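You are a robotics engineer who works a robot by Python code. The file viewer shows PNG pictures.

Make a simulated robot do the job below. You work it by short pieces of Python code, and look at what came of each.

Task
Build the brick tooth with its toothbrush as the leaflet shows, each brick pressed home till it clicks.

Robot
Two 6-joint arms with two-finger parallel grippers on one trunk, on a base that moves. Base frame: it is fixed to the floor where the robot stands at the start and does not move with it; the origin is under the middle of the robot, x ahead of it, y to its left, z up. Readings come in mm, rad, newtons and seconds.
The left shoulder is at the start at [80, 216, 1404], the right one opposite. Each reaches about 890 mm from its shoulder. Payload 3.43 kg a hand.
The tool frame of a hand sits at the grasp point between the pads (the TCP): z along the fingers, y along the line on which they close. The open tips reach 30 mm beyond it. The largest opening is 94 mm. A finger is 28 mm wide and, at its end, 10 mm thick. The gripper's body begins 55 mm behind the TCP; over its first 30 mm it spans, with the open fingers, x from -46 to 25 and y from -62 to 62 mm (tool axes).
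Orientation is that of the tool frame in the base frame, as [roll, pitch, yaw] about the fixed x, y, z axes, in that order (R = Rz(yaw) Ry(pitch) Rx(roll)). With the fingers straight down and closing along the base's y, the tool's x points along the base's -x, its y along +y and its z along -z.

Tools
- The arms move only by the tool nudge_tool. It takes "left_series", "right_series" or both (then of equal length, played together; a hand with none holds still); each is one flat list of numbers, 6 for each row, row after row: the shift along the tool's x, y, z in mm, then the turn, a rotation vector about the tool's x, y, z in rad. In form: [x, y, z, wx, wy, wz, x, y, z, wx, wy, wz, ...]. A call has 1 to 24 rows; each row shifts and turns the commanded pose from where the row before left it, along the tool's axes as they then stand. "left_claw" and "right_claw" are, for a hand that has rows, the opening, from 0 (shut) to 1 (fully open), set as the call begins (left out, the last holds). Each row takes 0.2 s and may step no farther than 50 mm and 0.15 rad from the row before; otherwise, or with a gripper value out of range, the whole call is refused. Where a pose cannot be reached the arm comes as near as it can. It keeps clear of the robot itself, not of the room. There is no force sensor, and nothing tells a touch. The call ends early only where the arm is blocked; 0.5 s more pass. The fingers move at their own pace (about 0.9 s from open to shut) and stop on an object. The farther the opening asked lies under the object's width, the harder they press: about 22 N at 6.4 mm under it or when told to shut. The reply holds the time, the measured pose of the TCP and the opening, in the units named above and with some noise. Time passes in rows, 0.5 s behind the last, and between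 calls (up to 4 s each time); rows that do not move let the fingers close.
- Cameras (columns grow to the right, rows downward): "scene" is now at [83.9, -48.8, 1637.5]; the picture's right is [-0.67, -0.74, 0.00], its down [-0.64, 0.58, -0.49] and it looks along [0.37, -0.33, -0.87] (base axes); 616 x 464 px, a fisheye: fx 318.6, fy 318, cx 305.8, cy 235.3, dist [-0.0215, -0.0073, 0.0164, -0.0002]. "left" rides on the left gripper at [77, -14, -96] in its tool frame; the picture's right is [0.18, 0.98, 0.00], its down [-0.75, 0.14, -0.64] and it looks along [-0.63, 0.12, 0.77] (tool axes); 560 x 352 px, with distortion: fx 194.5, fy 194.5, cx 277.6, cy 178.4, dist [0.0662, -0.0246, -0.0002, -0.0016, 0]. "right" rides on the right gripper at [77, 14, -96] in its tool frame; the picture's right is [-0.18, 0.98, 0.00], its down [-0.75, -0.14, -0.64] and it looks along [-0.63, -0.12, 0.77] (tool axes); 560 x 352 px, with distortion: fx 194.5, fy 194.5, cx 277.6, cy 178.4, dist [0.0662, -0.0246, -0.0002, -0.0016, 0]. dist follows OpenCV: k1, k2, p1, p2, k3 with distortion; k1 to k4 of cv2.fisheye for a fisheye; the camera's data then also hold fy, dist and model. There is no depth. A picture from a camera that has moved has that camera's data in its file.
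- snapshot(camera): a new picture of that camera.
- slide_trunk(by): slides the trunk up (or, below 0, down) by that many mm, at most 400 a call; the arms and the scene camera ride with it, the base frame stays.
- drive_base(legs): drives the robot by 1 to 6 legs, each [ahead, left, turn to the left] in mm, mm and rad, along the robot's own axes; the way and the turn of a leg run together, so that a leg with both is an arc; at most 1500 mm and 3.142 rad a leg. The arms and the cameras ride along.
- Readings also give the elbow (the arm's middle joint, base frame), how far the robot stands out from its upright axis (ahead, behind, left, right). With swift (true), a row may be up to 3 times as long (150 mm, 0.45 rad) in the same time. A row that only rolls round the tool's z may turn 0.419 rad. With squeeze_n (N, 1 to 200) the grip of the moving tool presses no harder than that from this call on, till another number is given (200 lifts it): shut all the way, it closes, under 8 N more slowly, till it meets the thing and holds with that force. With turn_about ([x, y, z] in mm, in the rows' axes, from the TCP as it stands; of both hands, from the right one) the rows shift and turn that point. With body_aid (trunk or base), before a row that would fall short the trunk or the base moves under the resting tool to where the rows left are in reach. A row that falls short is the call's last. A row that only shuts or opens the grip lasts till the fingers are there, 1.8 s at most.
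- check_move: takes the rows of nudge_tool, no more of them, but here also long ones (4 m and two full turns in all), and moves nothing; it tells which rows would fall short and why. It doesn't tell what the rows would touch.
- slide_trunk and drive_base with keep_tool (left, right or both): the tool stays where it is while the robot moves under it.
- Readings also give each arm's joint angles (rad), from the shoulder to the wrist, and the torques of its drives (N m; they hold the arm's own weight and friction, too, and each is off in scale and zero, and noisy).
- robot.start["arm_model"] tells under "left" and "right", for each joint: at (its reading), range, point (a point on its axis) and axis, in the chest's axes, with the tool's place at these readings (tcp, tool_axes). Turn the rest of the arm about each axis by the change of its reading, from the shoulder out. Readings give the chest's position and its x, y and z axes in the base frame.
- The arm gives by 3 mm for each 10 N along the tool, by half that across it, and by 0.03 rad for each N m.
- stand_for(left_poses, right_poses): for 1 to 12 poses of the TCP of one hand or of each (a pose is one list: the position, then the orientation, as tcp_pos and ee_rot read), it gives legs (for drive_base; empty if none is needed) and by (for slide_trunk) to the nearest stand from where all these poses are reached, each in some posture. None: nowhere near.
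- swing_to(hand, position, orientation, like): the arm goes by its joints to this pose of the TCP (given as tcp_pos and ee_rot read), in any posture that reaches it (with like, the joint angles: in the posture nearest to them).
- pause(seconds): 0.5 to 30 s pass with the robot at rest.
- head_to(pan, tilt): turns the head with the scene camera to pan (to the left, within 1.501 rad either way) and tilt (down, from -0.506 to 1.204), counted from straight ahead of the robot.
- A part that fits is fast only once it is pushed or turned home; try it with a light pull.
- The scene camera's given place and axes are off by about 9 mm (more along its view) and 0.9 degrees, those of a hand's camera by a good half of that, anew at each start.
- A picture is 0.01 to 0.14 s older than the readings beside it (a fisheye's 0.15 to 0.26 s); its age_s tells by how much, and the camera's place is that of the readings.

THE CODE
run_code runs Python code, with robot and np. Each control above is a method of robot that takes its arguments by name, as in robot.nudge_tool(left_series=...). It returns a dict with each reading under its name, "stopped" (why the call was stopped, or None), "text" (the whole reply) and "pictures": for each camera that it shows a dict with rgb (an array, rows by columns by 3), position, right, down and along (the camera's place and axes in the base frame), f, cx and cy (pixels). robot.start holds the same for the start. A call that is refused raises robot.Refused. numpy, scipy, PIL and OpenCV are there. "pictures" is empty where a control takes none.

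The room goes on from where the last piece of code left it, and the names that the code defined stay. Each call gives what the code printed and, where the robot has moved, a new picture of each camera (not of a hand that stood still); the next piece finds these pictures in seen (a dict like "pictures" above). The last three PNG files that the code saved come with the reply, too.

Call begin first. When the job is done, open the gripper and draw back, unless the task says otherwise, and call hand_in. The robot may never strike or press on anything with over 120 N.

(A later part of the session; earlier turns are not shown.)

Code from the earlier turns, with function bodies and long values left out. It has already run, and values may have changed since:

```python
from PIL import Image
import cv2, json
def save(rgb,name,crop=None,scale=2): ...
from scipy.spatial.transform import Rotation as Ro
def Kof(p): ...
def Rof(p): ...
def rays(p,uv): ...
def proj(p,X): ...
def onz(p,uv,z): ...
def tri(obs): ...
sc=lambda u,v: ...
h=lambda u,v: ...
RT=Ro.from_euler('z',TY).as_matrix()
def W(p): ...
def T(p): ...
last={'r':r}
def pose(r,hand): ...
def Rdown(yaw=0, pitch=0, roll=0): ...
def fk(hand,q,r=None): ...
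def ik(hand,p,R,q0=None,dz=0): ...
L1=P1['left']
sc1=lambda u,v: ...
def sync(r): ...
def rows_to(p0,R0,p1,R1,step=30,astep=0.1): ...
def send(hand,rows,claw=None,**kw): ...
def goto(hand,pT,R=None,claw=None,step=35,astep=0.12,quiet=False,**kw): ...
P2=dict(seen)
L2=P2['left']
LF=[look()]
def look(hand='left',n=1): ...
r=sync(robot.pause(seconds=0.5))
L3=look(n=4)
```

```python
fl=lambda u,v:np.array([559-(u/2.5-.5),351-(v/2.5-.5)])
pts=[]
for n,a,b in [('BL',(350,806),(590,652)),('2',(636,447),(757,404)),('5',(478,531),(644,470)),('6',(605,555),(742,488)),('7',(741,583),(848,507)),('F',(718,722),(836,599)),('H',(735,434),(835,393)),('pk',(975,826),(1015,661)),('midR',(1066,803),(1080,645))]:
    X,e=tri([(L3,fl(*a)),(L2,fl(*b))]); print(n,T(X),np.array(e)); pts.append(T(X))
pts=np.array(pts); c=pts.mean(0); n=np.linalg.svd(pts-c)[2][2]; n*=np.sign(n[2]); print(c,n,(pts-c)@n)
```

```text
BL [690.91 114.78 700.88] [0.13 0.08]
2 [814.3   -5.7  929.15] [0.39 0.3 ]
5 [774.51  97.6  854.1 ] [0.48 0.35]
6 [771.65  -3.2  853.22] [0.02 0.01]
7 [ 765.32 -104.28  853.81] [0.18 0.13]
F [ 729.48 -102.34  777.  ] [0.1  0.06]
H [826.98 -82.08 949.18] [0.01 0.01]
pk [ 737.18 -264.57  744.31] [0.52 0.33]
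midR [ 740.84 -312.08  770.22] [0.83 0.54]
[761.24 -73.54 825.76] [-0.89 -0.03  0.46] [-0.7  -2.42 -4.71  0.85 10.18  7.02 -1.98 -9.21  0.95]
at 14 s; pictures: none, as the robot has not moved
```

```python
nl=np.array([-0.883,0,0.469]); vl=np.array([0.469,0,0.883]); Ol=np.array([692,115,701.])
camT=np.array([77,-14,-96.])
hull=np.array([[x,y,30] for x in(-14,14) for y in(-60,60)]+[[x,y,z] for x in(-46,25) for y in(-62,62) for z in(-55,-85)]+[[100,-14,-80]],float)
def clear(pT,R):
    X=pT+hull@(RT.T@R).T
    return ((X-Ol)@nl).min(), X[:,2].min()-701
def viewpose(u,v,d,pitch=0.72,ang=0.36):
    tgt=Ol+np.array([0,-u,0])+v*vl; R=Rdown(0,pitch); Rt=RT.T@R
    dirv=Rt@np.array([-np.sin(ang),0.05,np.cos(ang)])
    cam=tgt-d*dirv; return cam-Rt@camT,R
def rect(p,u0,u1,v0,v1,s=6):
    us,vs=np.meshgrid(np.arange(u0,u1,1/s),np.arange(v1,v0,-1/s))
    X=Ol+np.stack([0*us,-us,0*us],-1)+vs[...,None]*vl
    uv=proj(p,W(X.reshape(-1,3))).reshape(*us.shape,2).astype(np.float32)
    return cv2.remap(p['rgb'].astype(np.float32),uv[...,0],uv[...,1],cv2.INTER_LANCZOS4).clip(0,255)
def bright(im,g=1.35): return (np.asarray(im,float)*g).clip(0,255)
pT,R=viewpose(160,215,195); print(pT,clear(pT,R),ik('left',W(pT),R))
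r=goto('left',pT,R); LF={}
LF[2]=look(n=3)
save(bright(LF[2]['rgb'][::-1,::-1]),'a.png',None,2.5)
save(bright(rect(LF[2],40,280,130,290,6)),'b.png',None,1)
```

```text
[742.04 -40.75 961.35] (np.float64(44.908245593352014), np.float64(228.56774347632938)) (array([-0.07,  0.25,  0.  ,  1.61, -0.06, -1.14,  0.08]), 1.3313820036910216e-13)
left at [740.59 -40.81 957.4 ] err [-1.45 -0.06 -3.95] rot err [1.54 1.75 6.46] w 93.9
at 16 s; pictures: scene, left, a.png, b.png
```

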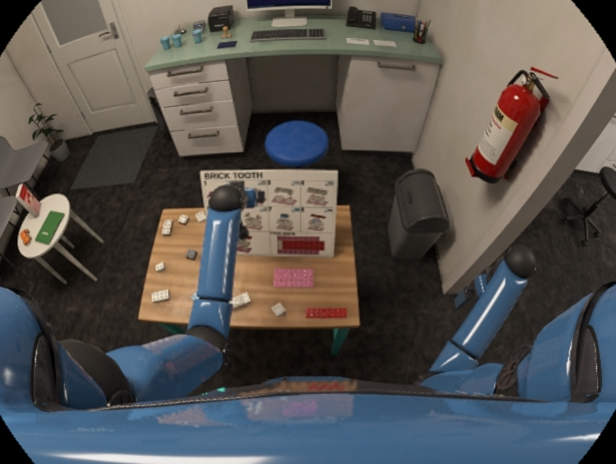

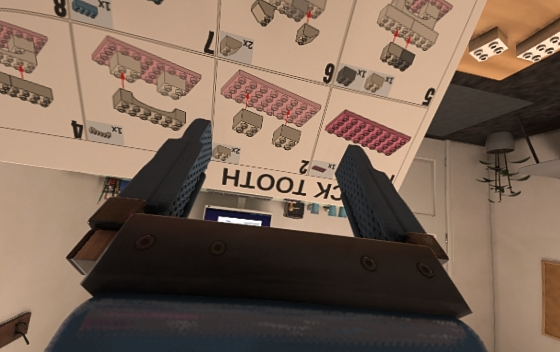

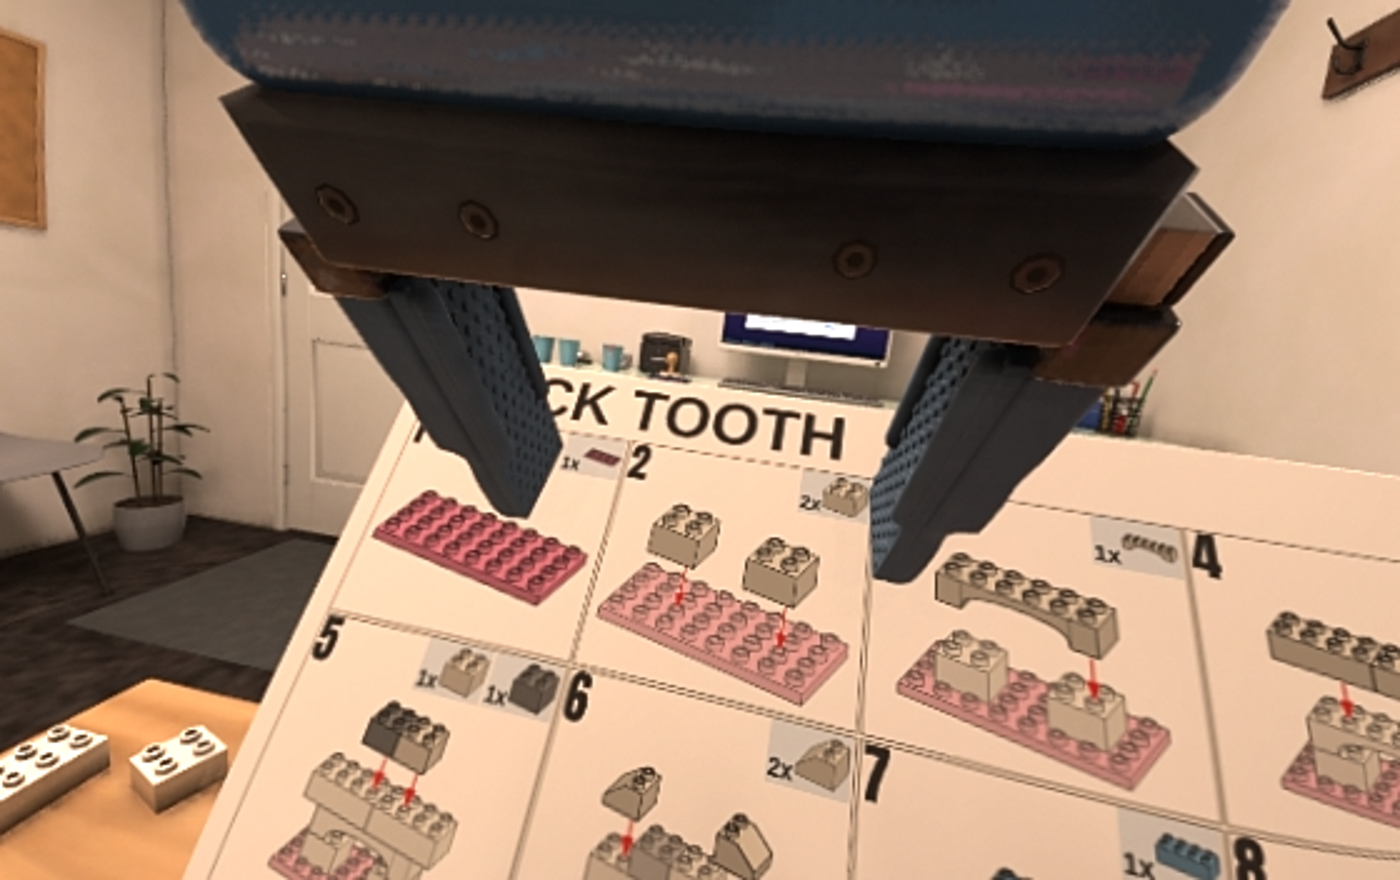

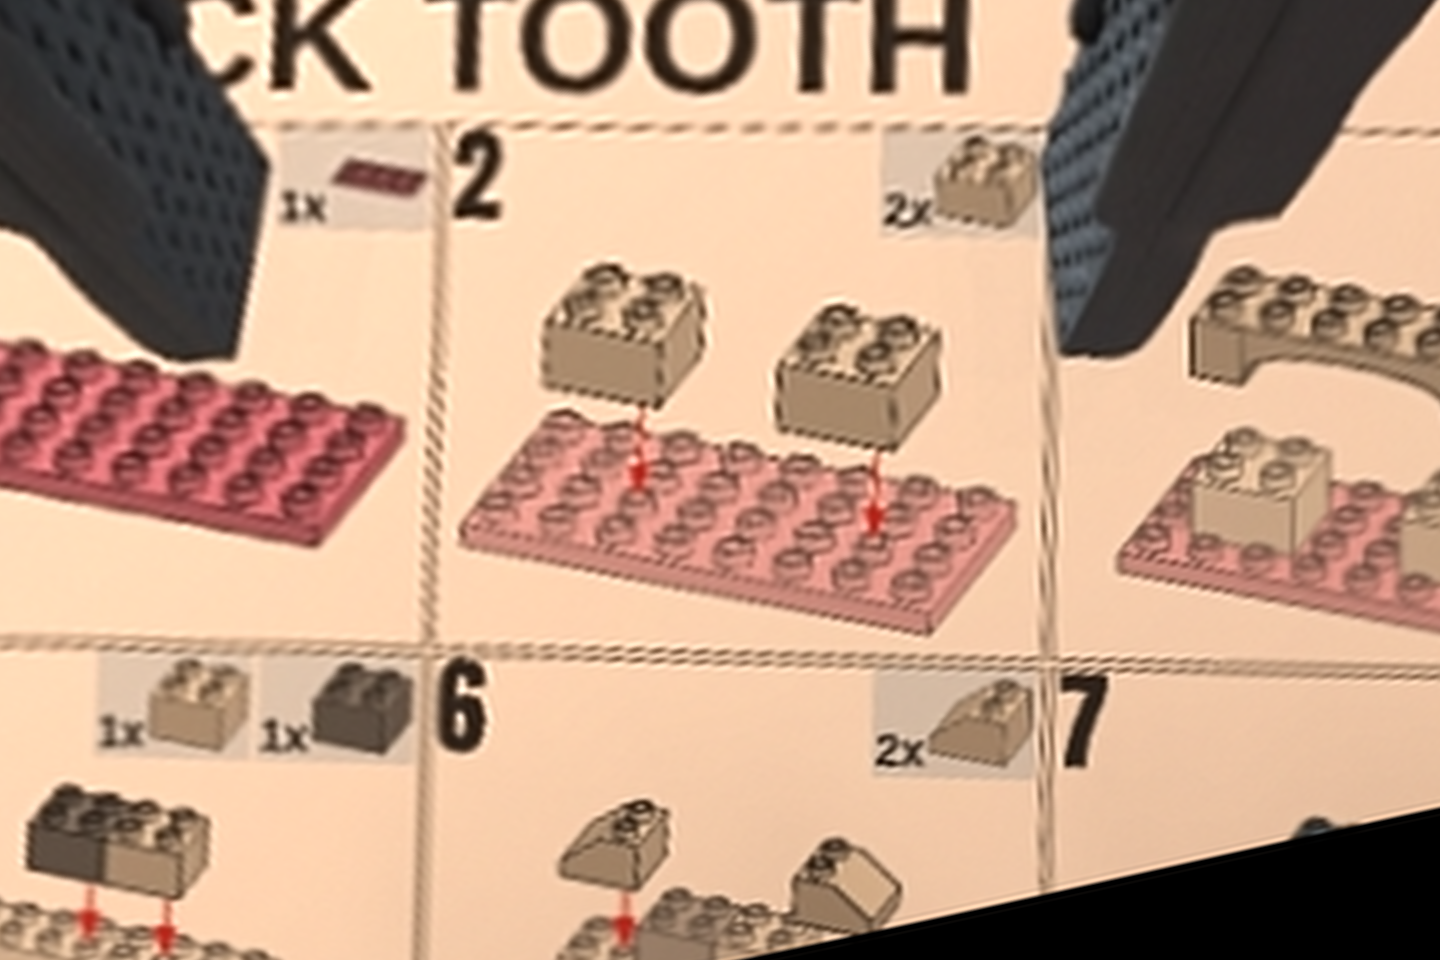

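```python
def shot(key,u,v,d=185,pitch=0.8,ang=0.3):
    pT,R=viewpose(u,v,d,pitch,ang); c=clear(pT,R); print(key,pT,c,ik('left',W(pT),R)[1])
    assert c[0]>25 and c[1]>40
    goto('left',pT,R,quiet=True); LF[key]=look(n=3)
shot('34',320,205)
save(bright(rect(LF['34'],205,430,165,275,7),1.15),'a.png',None,1)
shot('78',320,120)
save(bright(rect(LF['78'],205,430,80,185,7),1.15),'b.png',None,1)
shot('56',115,120)
save(bright(rect(LF['56'],0,225,80,185,7),1.15),'c.png',None,1)
```

```text
34 [ 745.78 -200.25  954.28] (np.float64(38.59022192219355), np.float64(222.33867081265896)) 3.2427235812539115e-13
78 [ 705.92 -200.25  879.23] (np.float64(38.59022192219358), np.float64(147.283670812659)) 2.820781603767654e-13
56 [705.92   4.75 879.23] (np.float64(38.59022192219358), np.float64(147.283670812659)) 1.1977585347338431e-12
at 20 s; pictures: scene, left, a.png, b.png, c.png
```

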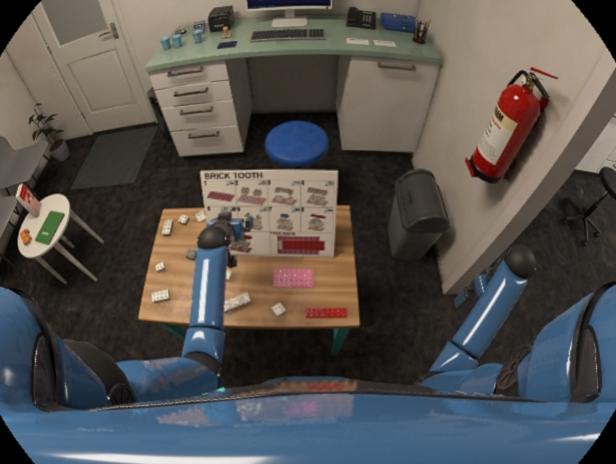

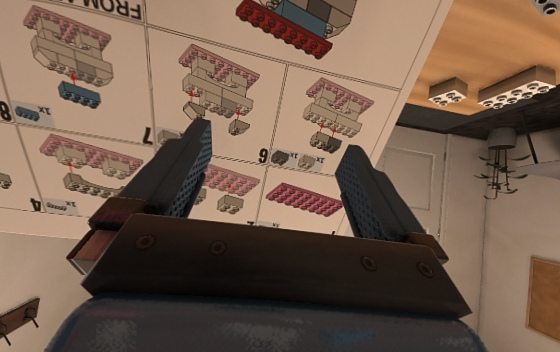

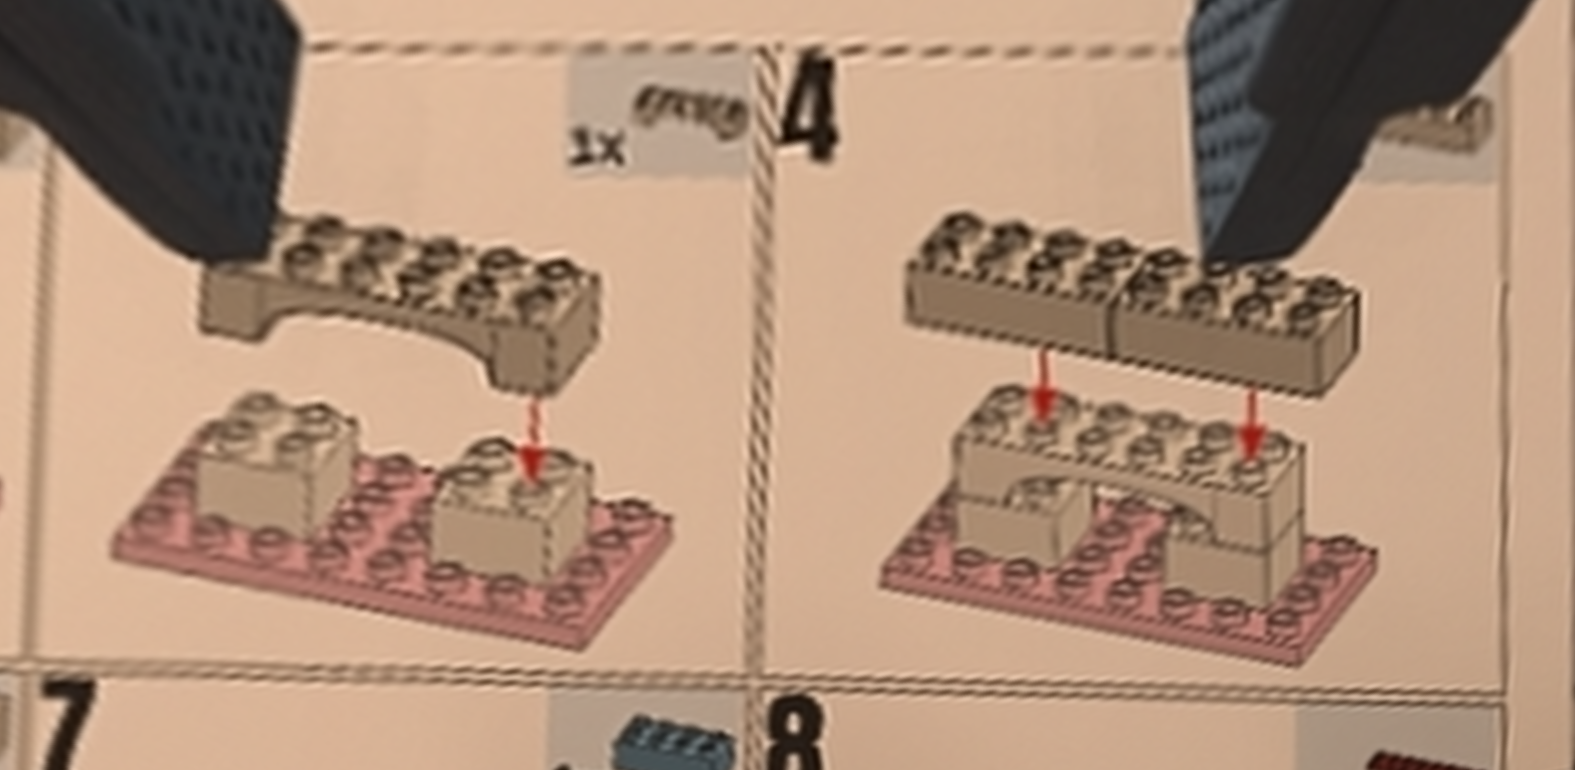

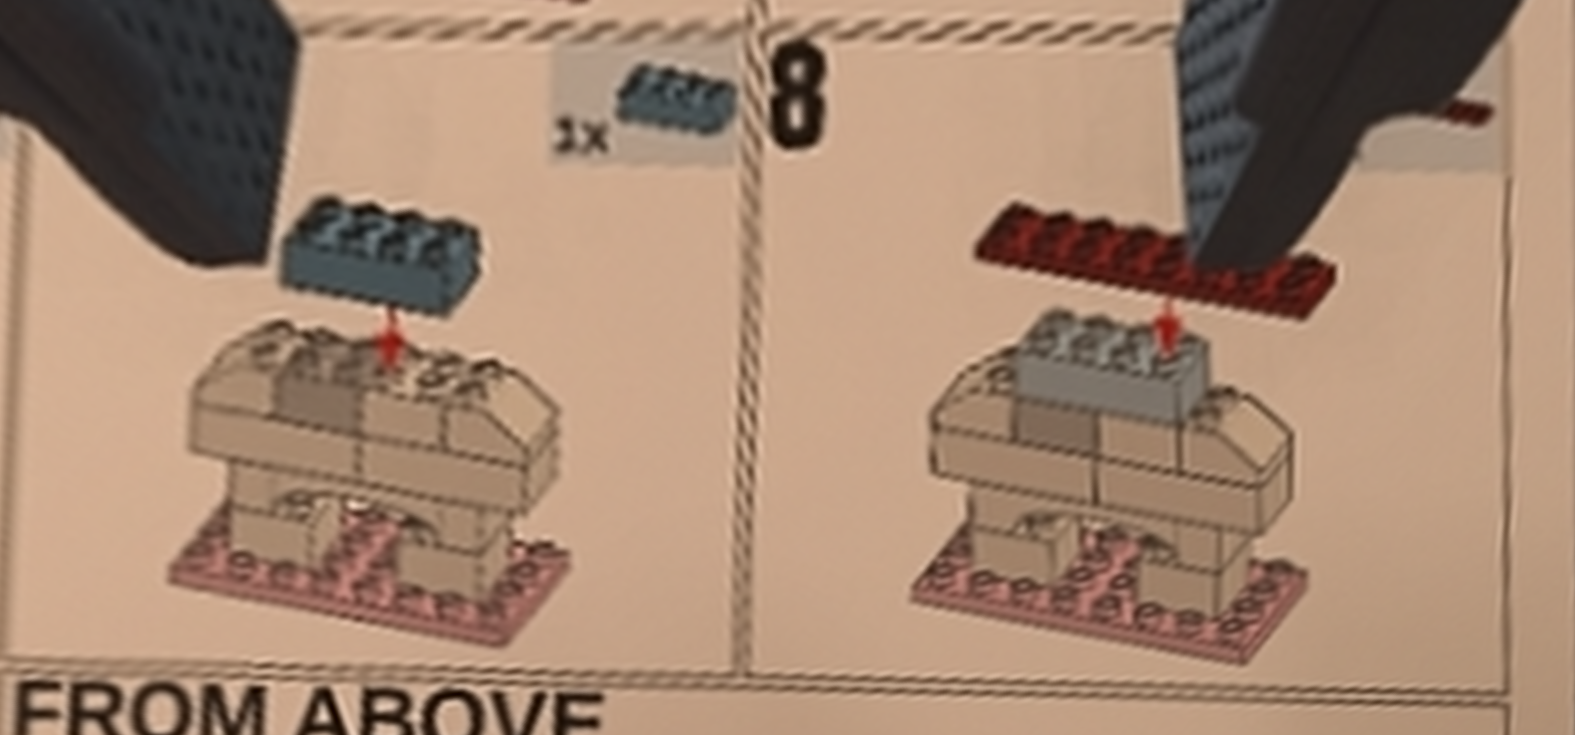

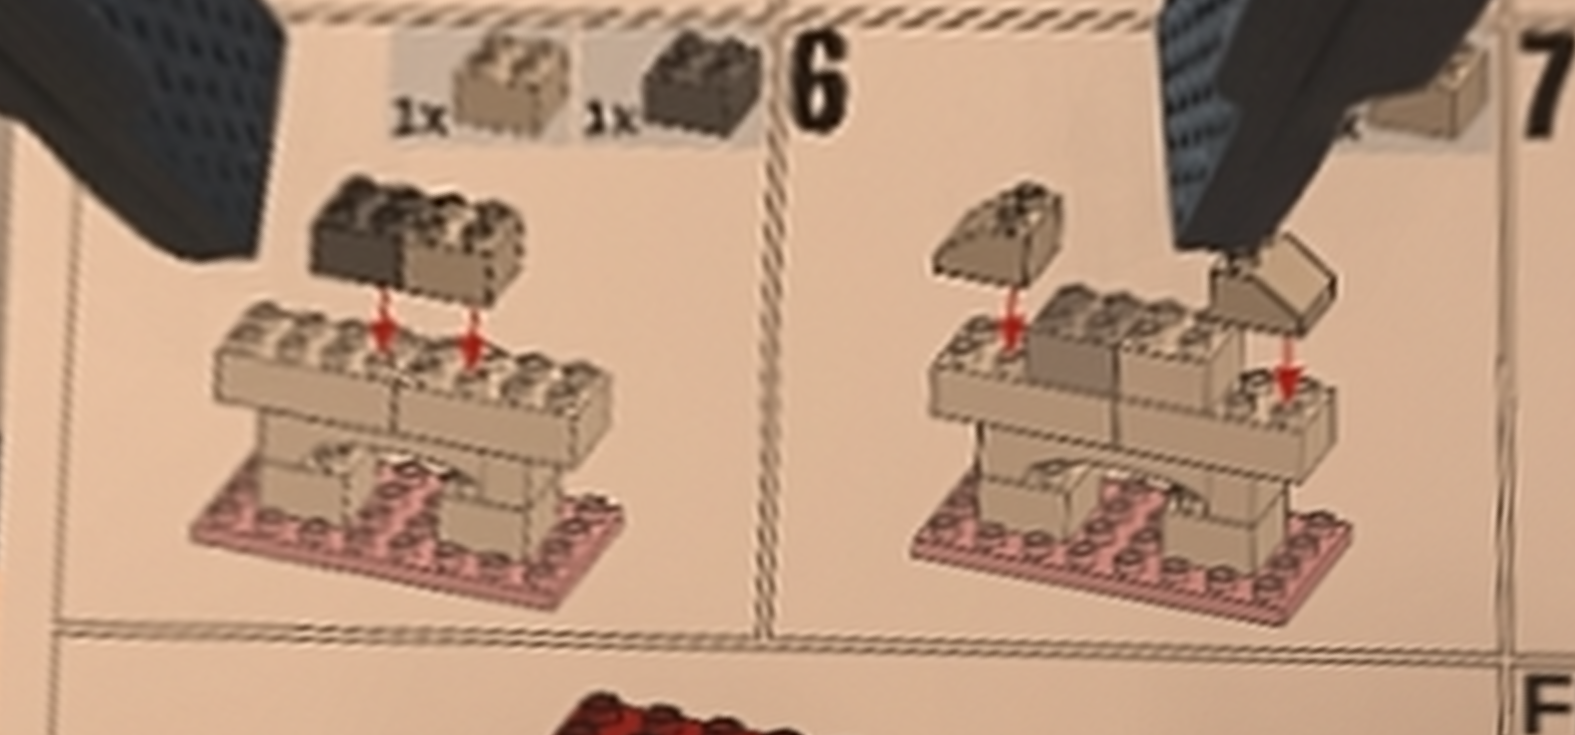

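```python
shot('fin',115,45,d=190,pitch=0.7,ang=0.32)
save(bright(rect(LF['fin'],20,220,-5,105,7),1.15),'a.png',None,1)
shot('top',320,45,d=190,pitch=0.7,ang=0.32)
save(bright(rect(LF['top'],205,430,-5,105,7),1.15),'b.png',None,1)
```

```text
fin [671.94   4.5  816.35] (np.float64(38.76054949514541), np.float64(83.39012943594241)) 1.3508798992582938e-13
top [ 671.94 -200.5   816.35] (np.float64(38.76054949514541), np.float64(83.39012943594241)) 2.333667407827578e-14
at 23 s; pictures: scene, left, a.png, b.png
```

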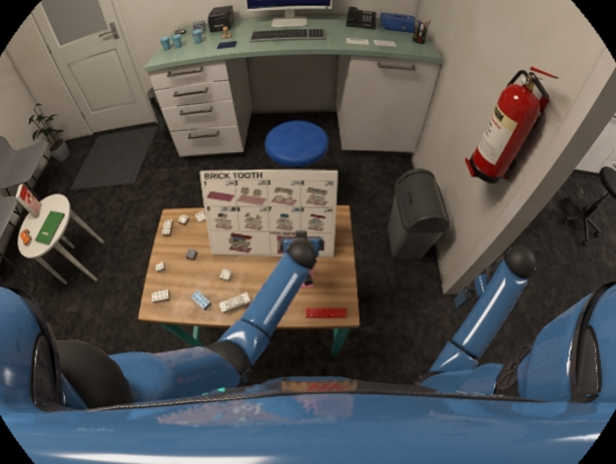

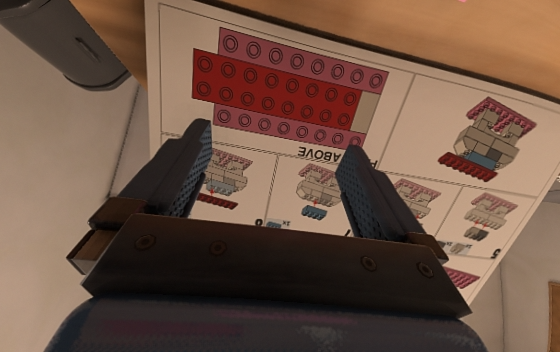

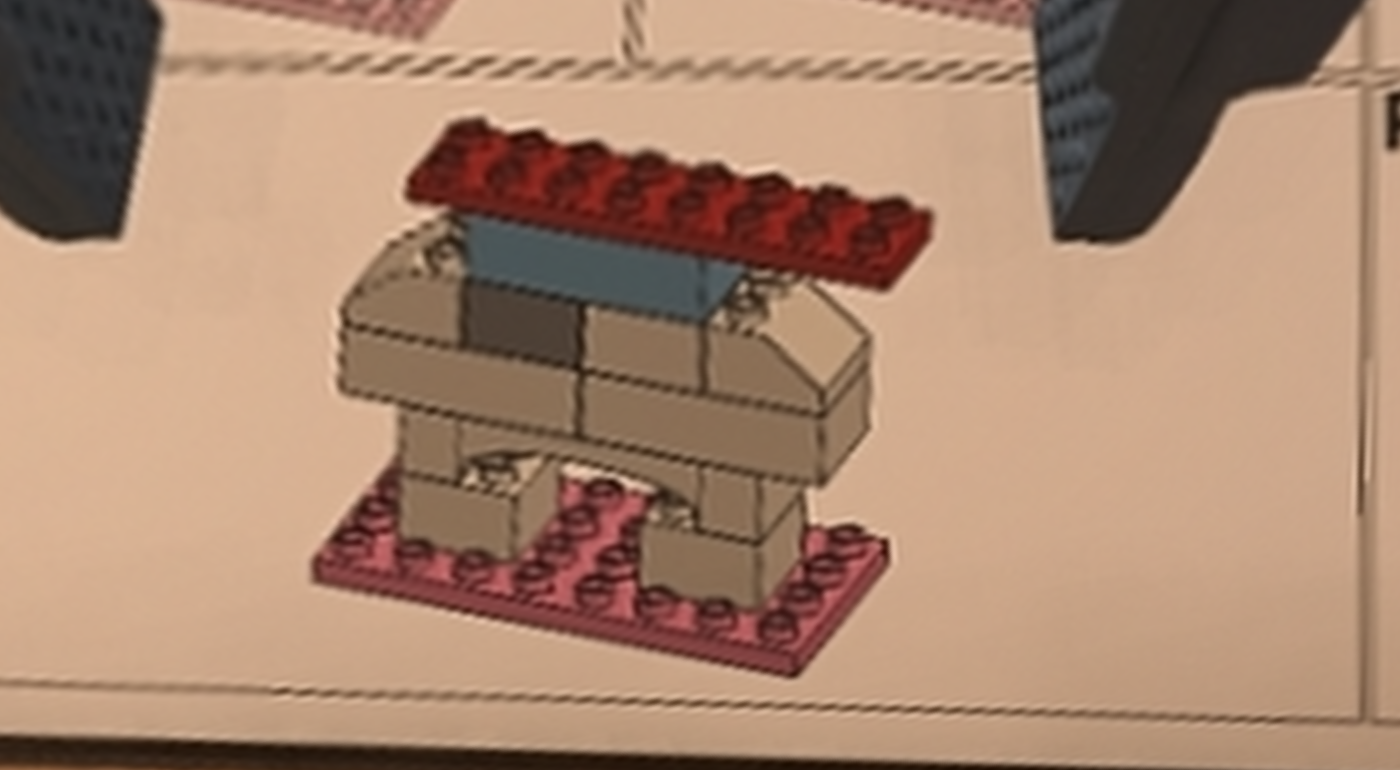

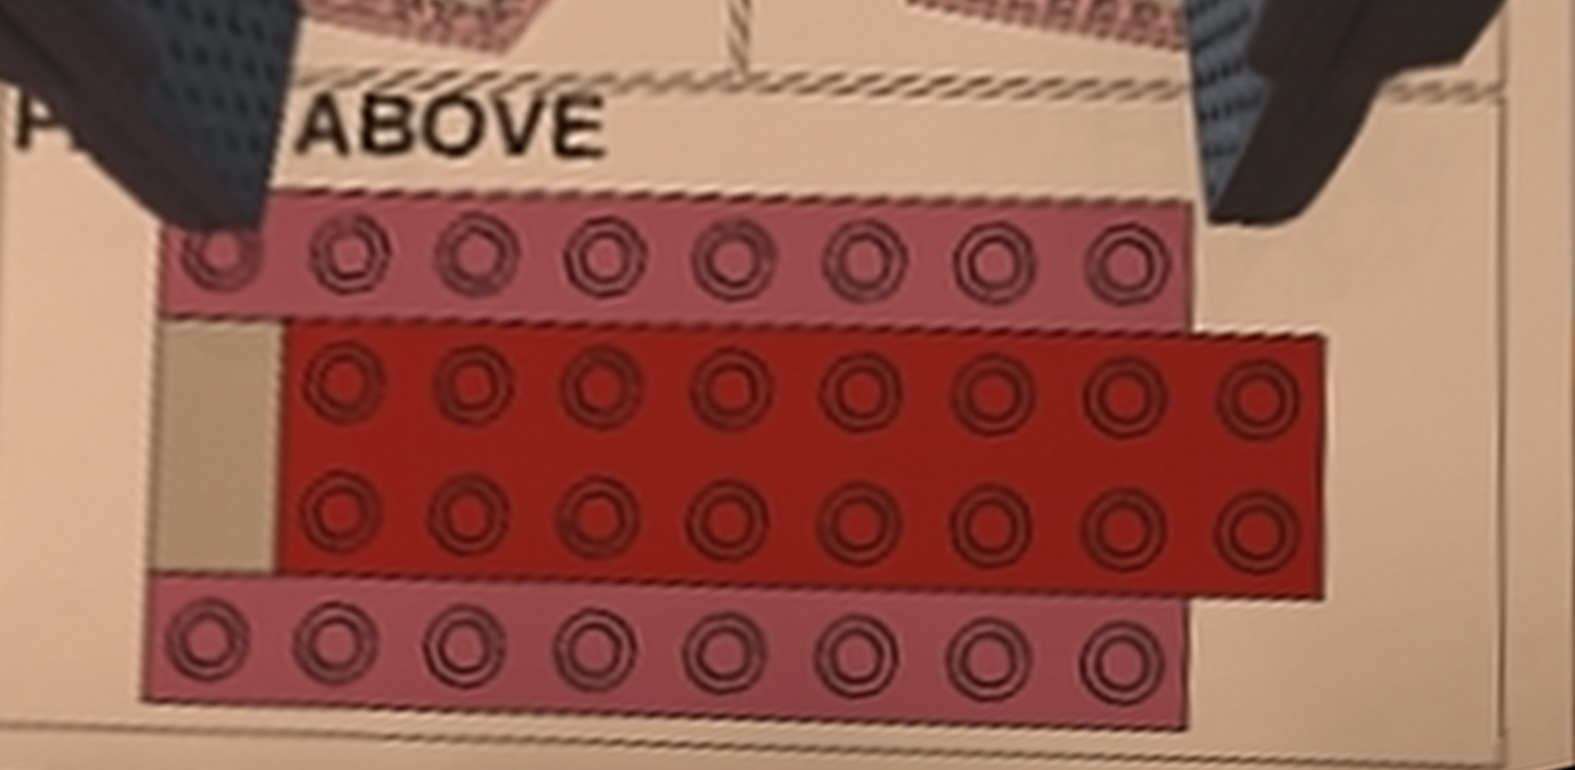

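```python
goto('left',[600,-171,840],Rdown(0,0.3))
goto('left',[590,-171,790],Rdown(0,0))
CAL=[look(n=2)]
goto('left',[600,-185,780],Rdown(-np.pi/2,0))
CAL.append(look(n=2))
save(CAL[0]['rgb'],'a.png',(140,0,420,220),5)
save(CAL[1]['rgb'],'b.png',(140,0,420,220),5)
```

```text
left at [ 600.01 -170.86  838.4 ] err [ 0.01  0.14 -1.6 ] rot err [-6.52 -5.91 -2.26] w 93.9
left at [ 591.18 -171.48  790.3 ] err [ 1.18 -0.48  0.3 ] rot err [ 7.1  -3.35 -1.59] w 93.9
left at [ 599.96 -183.79  779.8 ] err [-0.04  1.21 -0.2 ] rot err [-3.64  2.29  1.2 ] w 93.9
at 28 s; pictures: scene, left, a.png, b.png
```

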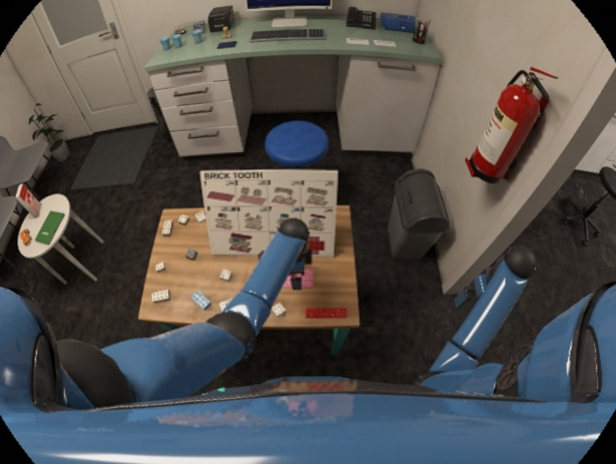

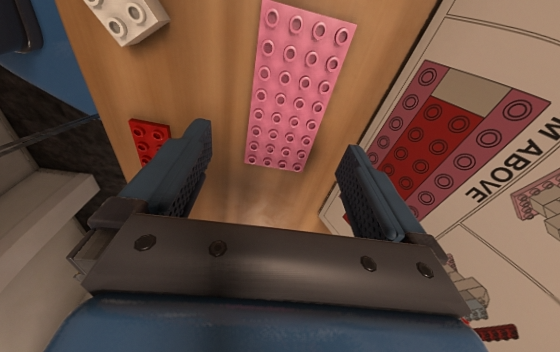

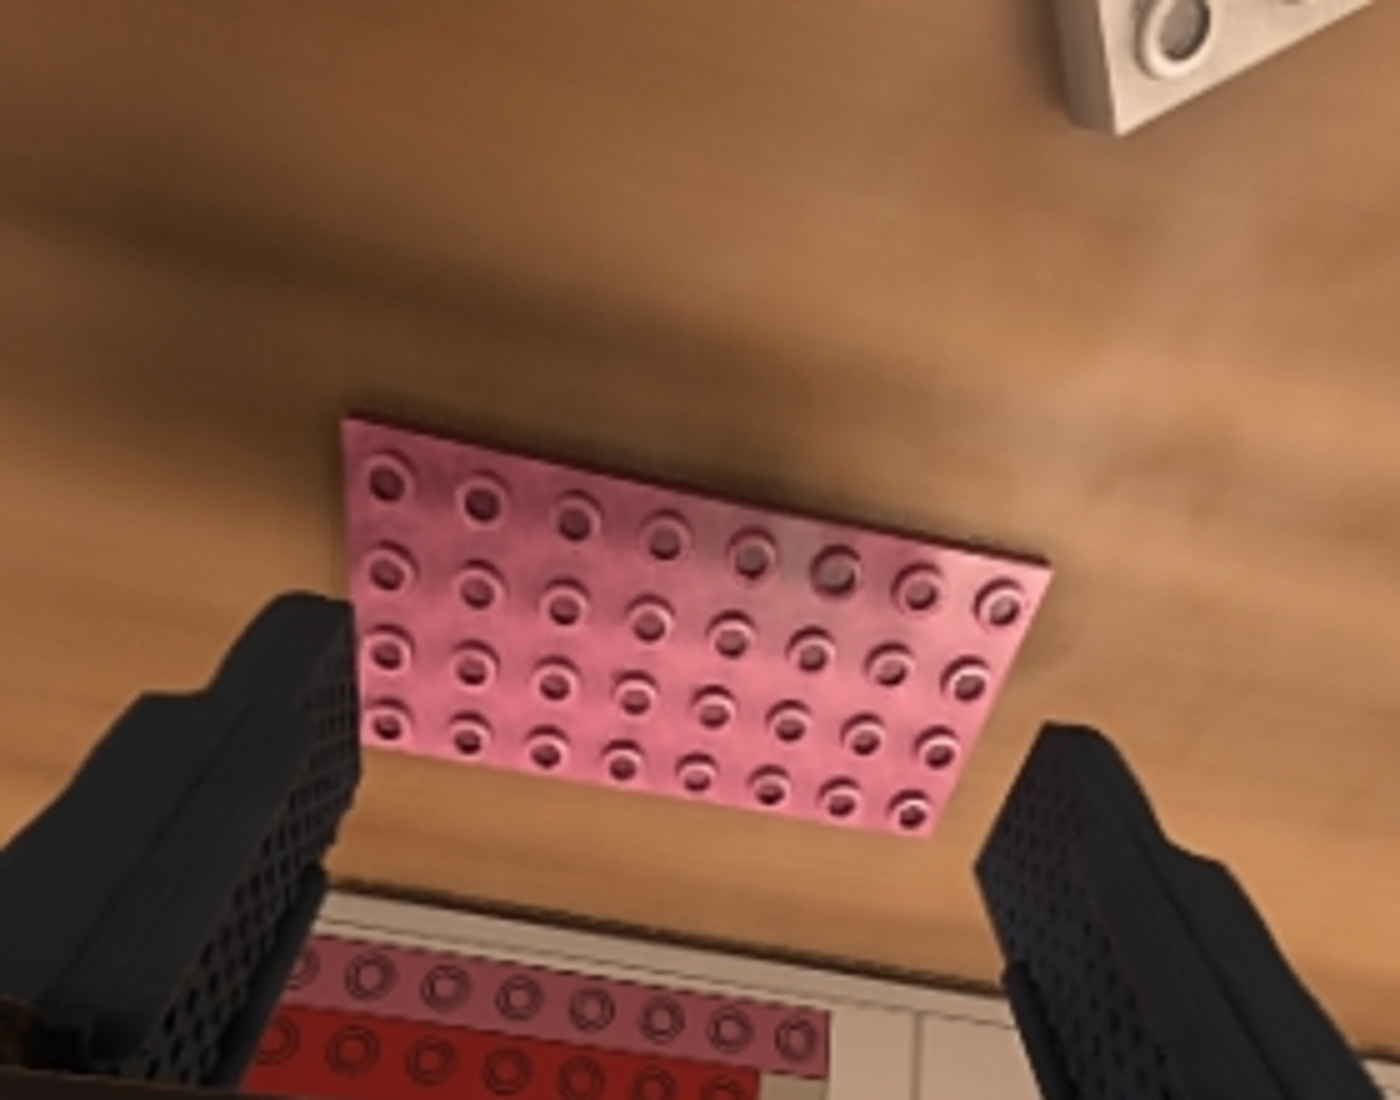

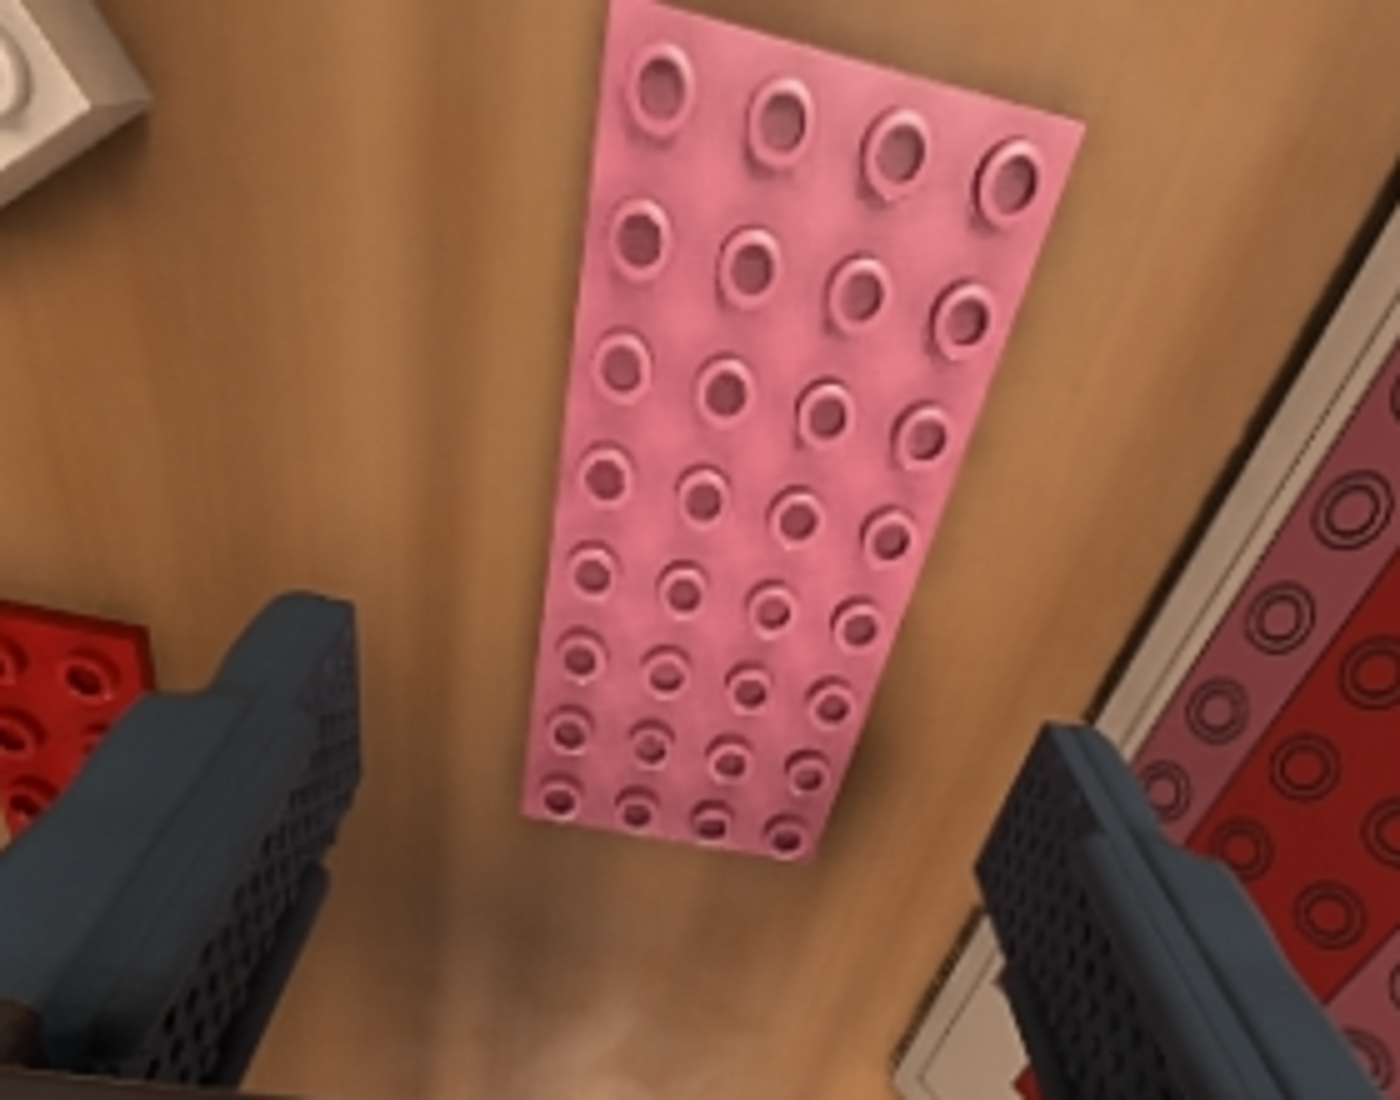

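```python
CMD={}
def reset_cmd(hand): CMD[hand]=pose(last['r'],hand)
def go(hand,pT,R=None,claw=None,step=35,astep=0.12,quiet=False,**kw):
    p0,R0=CMD[hand]; R=R0 if R is None else R; p1=W(pT)
    r=send(hand,rows_to(p0,R0,p1,R,step,astep),claw,**kw); CMD[hand]=(p1,R)
    p,Rm=pose(r,hand)
    odd=[l for l in r['text'].split('\n') if any(k in l for k in('reach','block','short','stopped','backed'))]
    if odd: print('!!',odd)
    if not quiet: print(hand,'at',T(p),'err',T(p)-np.asarray(pT),'rot err',RT.T@Ro.from_matrix(Rm@R.T).as_rotvec()*1000,'w',r[hand+'_gripper_width'])
    return r
for i in range(3):
    r=sync(robot.pause(seconds=0.5)); print(r['left_tcp_pos'],r['left_ee_rot'],r['chest position'])
reset_cmd('left')
for pT,yaw,pit,rol in [([604,-215,765],-1.57,0,0),([620,-200,800],-1.2,0,0),([585,-215,790],-1.9,0.0,0.0),([604,-240,790],-1.57,0.3,0),([604,-170,790],-1.57,-0.25,0),([604,-200,780],-0.8,0,0),([604,-171,770],0,0,0),([604,-150,780],0.8,0,0),([604,-130,770],1.57,0,0),([590,-110,800],1.57,0.25,0),([604,-140,790],1.9,0,0)]:
    R=Rdown(yaw,pit,rol); c=clear(np.array(pT),R); assert c[0]>20 and c[1]>25,c
    go('left',pT,R); sync(robot.pause(seconds=0.5)); CAL.append(look(n=2))
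Image.fromarray(np.vstack([np.hstack([c['rgb'][:220,100:460] for c in CAL[i:i+4]]) for i in(1,5,9)]).astype(np.uint8)).save('a.png')
```

```text
[556.6, -569.8, 779.9] [3.141, 0.004, 1.39] [45.7, -512.8, 1403.1]
[556.5, -569.8, 779.9] [3.14, 0.003, 1.391] [45.6, -512.8, 1403.1]
[556.5, -569.8, 779.9] [3.14, 0.003, 1.391] [45.6, -512.8, 1403.1]
left at [ 600.99 -215.73  766.4 ] err [-3.01 -0.73  1.4 ] rot err [1.99 3.6  2.41] w 93.9
left at [ 619.35 -198.4   801.  ] err [-0.65  1.6   1.  ] rot err [-3.53  3.55  2.4 ] w 93.9
left at [ 583.34 -214.83  791.  ] err [-1.66  0.17  1.  ] rot err [ 4.35  6.54 -0.59] w 93.9
left at [ 602.71 -239.82  791.3 ] err [-1.29  0.18  1.3 ] rot err [-0.02  5.34  2.75] w 93.9
left at [ 603.46 -171.34  790.2 ] err [-0.54 -1.34  0.2 ] rot err [1.98 6.39 5.04] w 93.9
left at [ 604.18 -199.99  780.7 ] err [0.18 0.01 0.7 ] rot err [ 1.11 10.31  6.43] w 93.9
left at [ 601.87 -171.54  770.9 ] err [-2.13 -0.54  0.9 ] rot err [-2.6   5.    1.41] w 93.9
left at [ 601.36 -150.68  779.9 ] err [-2.64 -0.68 -0.1 ] rot err [1.02 6.8  2.58] w 93.9
left at [ 602.74 -130.09  771.2 ] err [-1.26 -0.09  1.2 ] rot err [1.98 7.6  5.6 ] w 93.9
left at [ 589.97 -109.46  802.5 ] err [-0.03  0.54  2.5 ] rot err [2.   5.42 3.98] w 93.9
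left at [ 602.77 -140.15  791.7 ] err [-1.23 -0.15  1.7 ] rot err [2.3  5.64 0.6 ] w 93.9
at 51 s; pictures: scene, left, a.png
```

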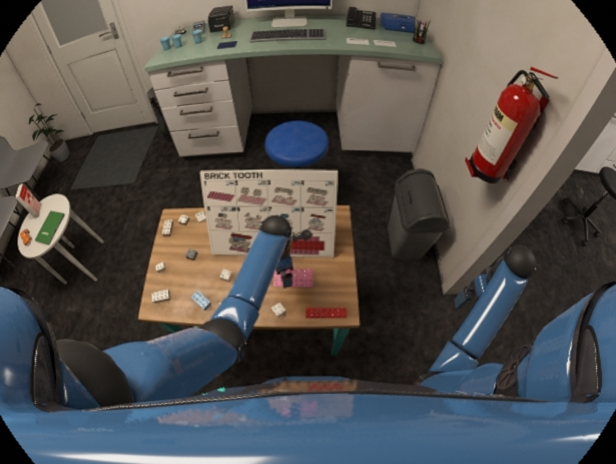

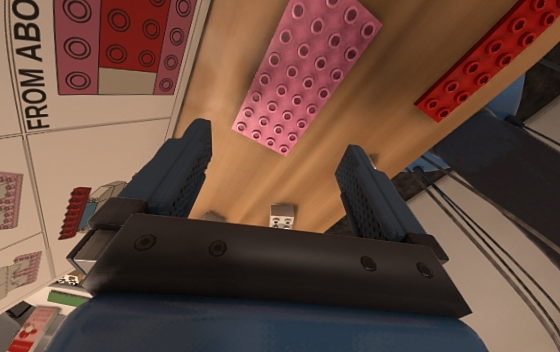

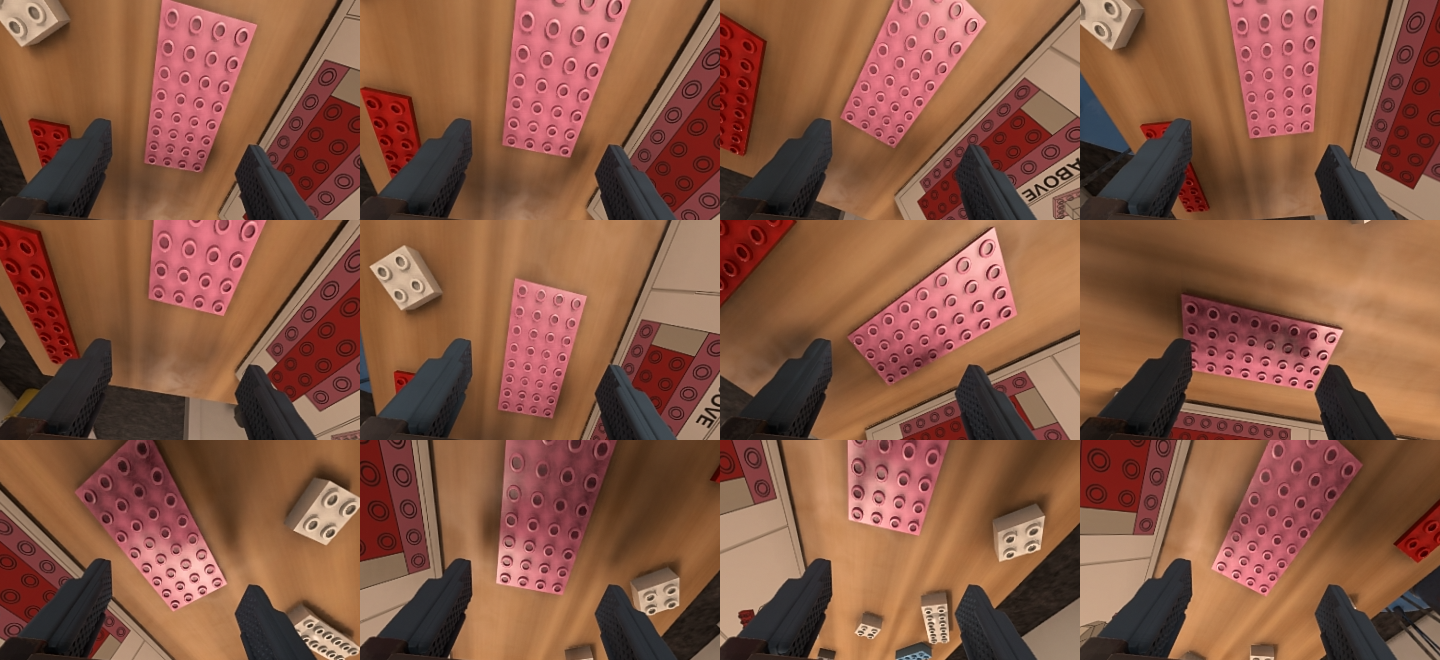

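```python
def top(p,cx,cy,z,hx=45,hy=75,s=7,grid=0):
    # picture: up=+x(T), left=+y(T)
    ys,xs=np.meshgrid(cy+hy-(np.arange(int(2*hy*s))+.5)/s,cx+hx-(np.arange(int(2*hx*s))+.5)/s)
    X=np.stack([xs,ys,0*xs+z],-1)
    uv=proj(p,W(X.reshape(-1,3))).reshape(*xs.shape,2).astype(np.float32)
    im=cv2.remap(p['rgb'].astype(np.float32),uv[...,0],uv[...,1],cv2.INTER_CUBIC).clip(0,255).astype(np.uint8)
    if grid:
        for x in np.arange(np.ceil((cx-hx)/grid)*grid,cx+hx,grid):
            v=int((cx+hx-x)*s); cv2.line(im,(0,v),(12,v),(0,255,0),1); cv2.putText(im,'%d'%x,(14,v+4),0,.4,(0,255,0),1)
        for y in np.arange(np.ceil((cy-hy)/grid)*grid,cy+hy,grid):
            u=int((cy+hy-y)*s); cv2.line(im,(u,0),(u,12),(0,255,0),1); cv2.putText(im,'%d'%y,(u-14,24),0,.4,(0,255,0),1)
    return im
ims=[top(CAL[i],604,-171,711,45,75,5,10) for i in(0,1,2,6,8,10)]
Image.fromarray(np.vstack([np.hstack(ims[i:i+2]) for i in(0,2,4)])).save('a.png')
# nominal mount from picture data
M=[(c['Rt'].T@(c['position']-c['tcp']),Ro.from_matrix(c['Rt'].T@Rof(c)).as_rotvec()) for c in CAL]
print(np.array([m[0] for m in M])); print(np.array([m[1] for m in M])*1000)
```

```text
[[ 76.95 -14.89 -96.17]
 [ 76.76 -15.76 -97.98]
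 [ 77.56 -14.3  -96.78]
 [ 74.99 -14.52 -96.31]
 [ 76.35 -15.38 -97.12]
 [ 77.42 -15.54 -95.56]
 [ 76.48 -14.6  -95.14]
 [ 77.22 -15.09 -96.64]
 [ 76.59 -13.79 -96.28]
 [ 75.17 -14.69 -96.86]
 [ 76.09 -15.21 -94.77]
 [ 76.69 -13.83 -96.34]
 [ 76.96 -13.55 -95.99]]
[[-579.44 -482.03 1324.79]
 [-581.69 -479.41 1327.97]
 [-582.57 -483.12 1325.1 ]
 [-581.45 -479.09 1323.85]
 [-579.81 -480.72 1325.31]
 [-579.79 -482.28 1325.87]
 [-580.12 -482.24 1325.13]
 [-582.69 -480.74 1324.46]
 [-580.81 -480.33 1328.53]
 [-578.29 -486.05 1324.37]
 [-580.89 -480.87 1329.42]
 [-578.37 -480.88 1325.65]
 [-578.02 -482.19 1325.84]]
at 51 s; pictures: a.png
```

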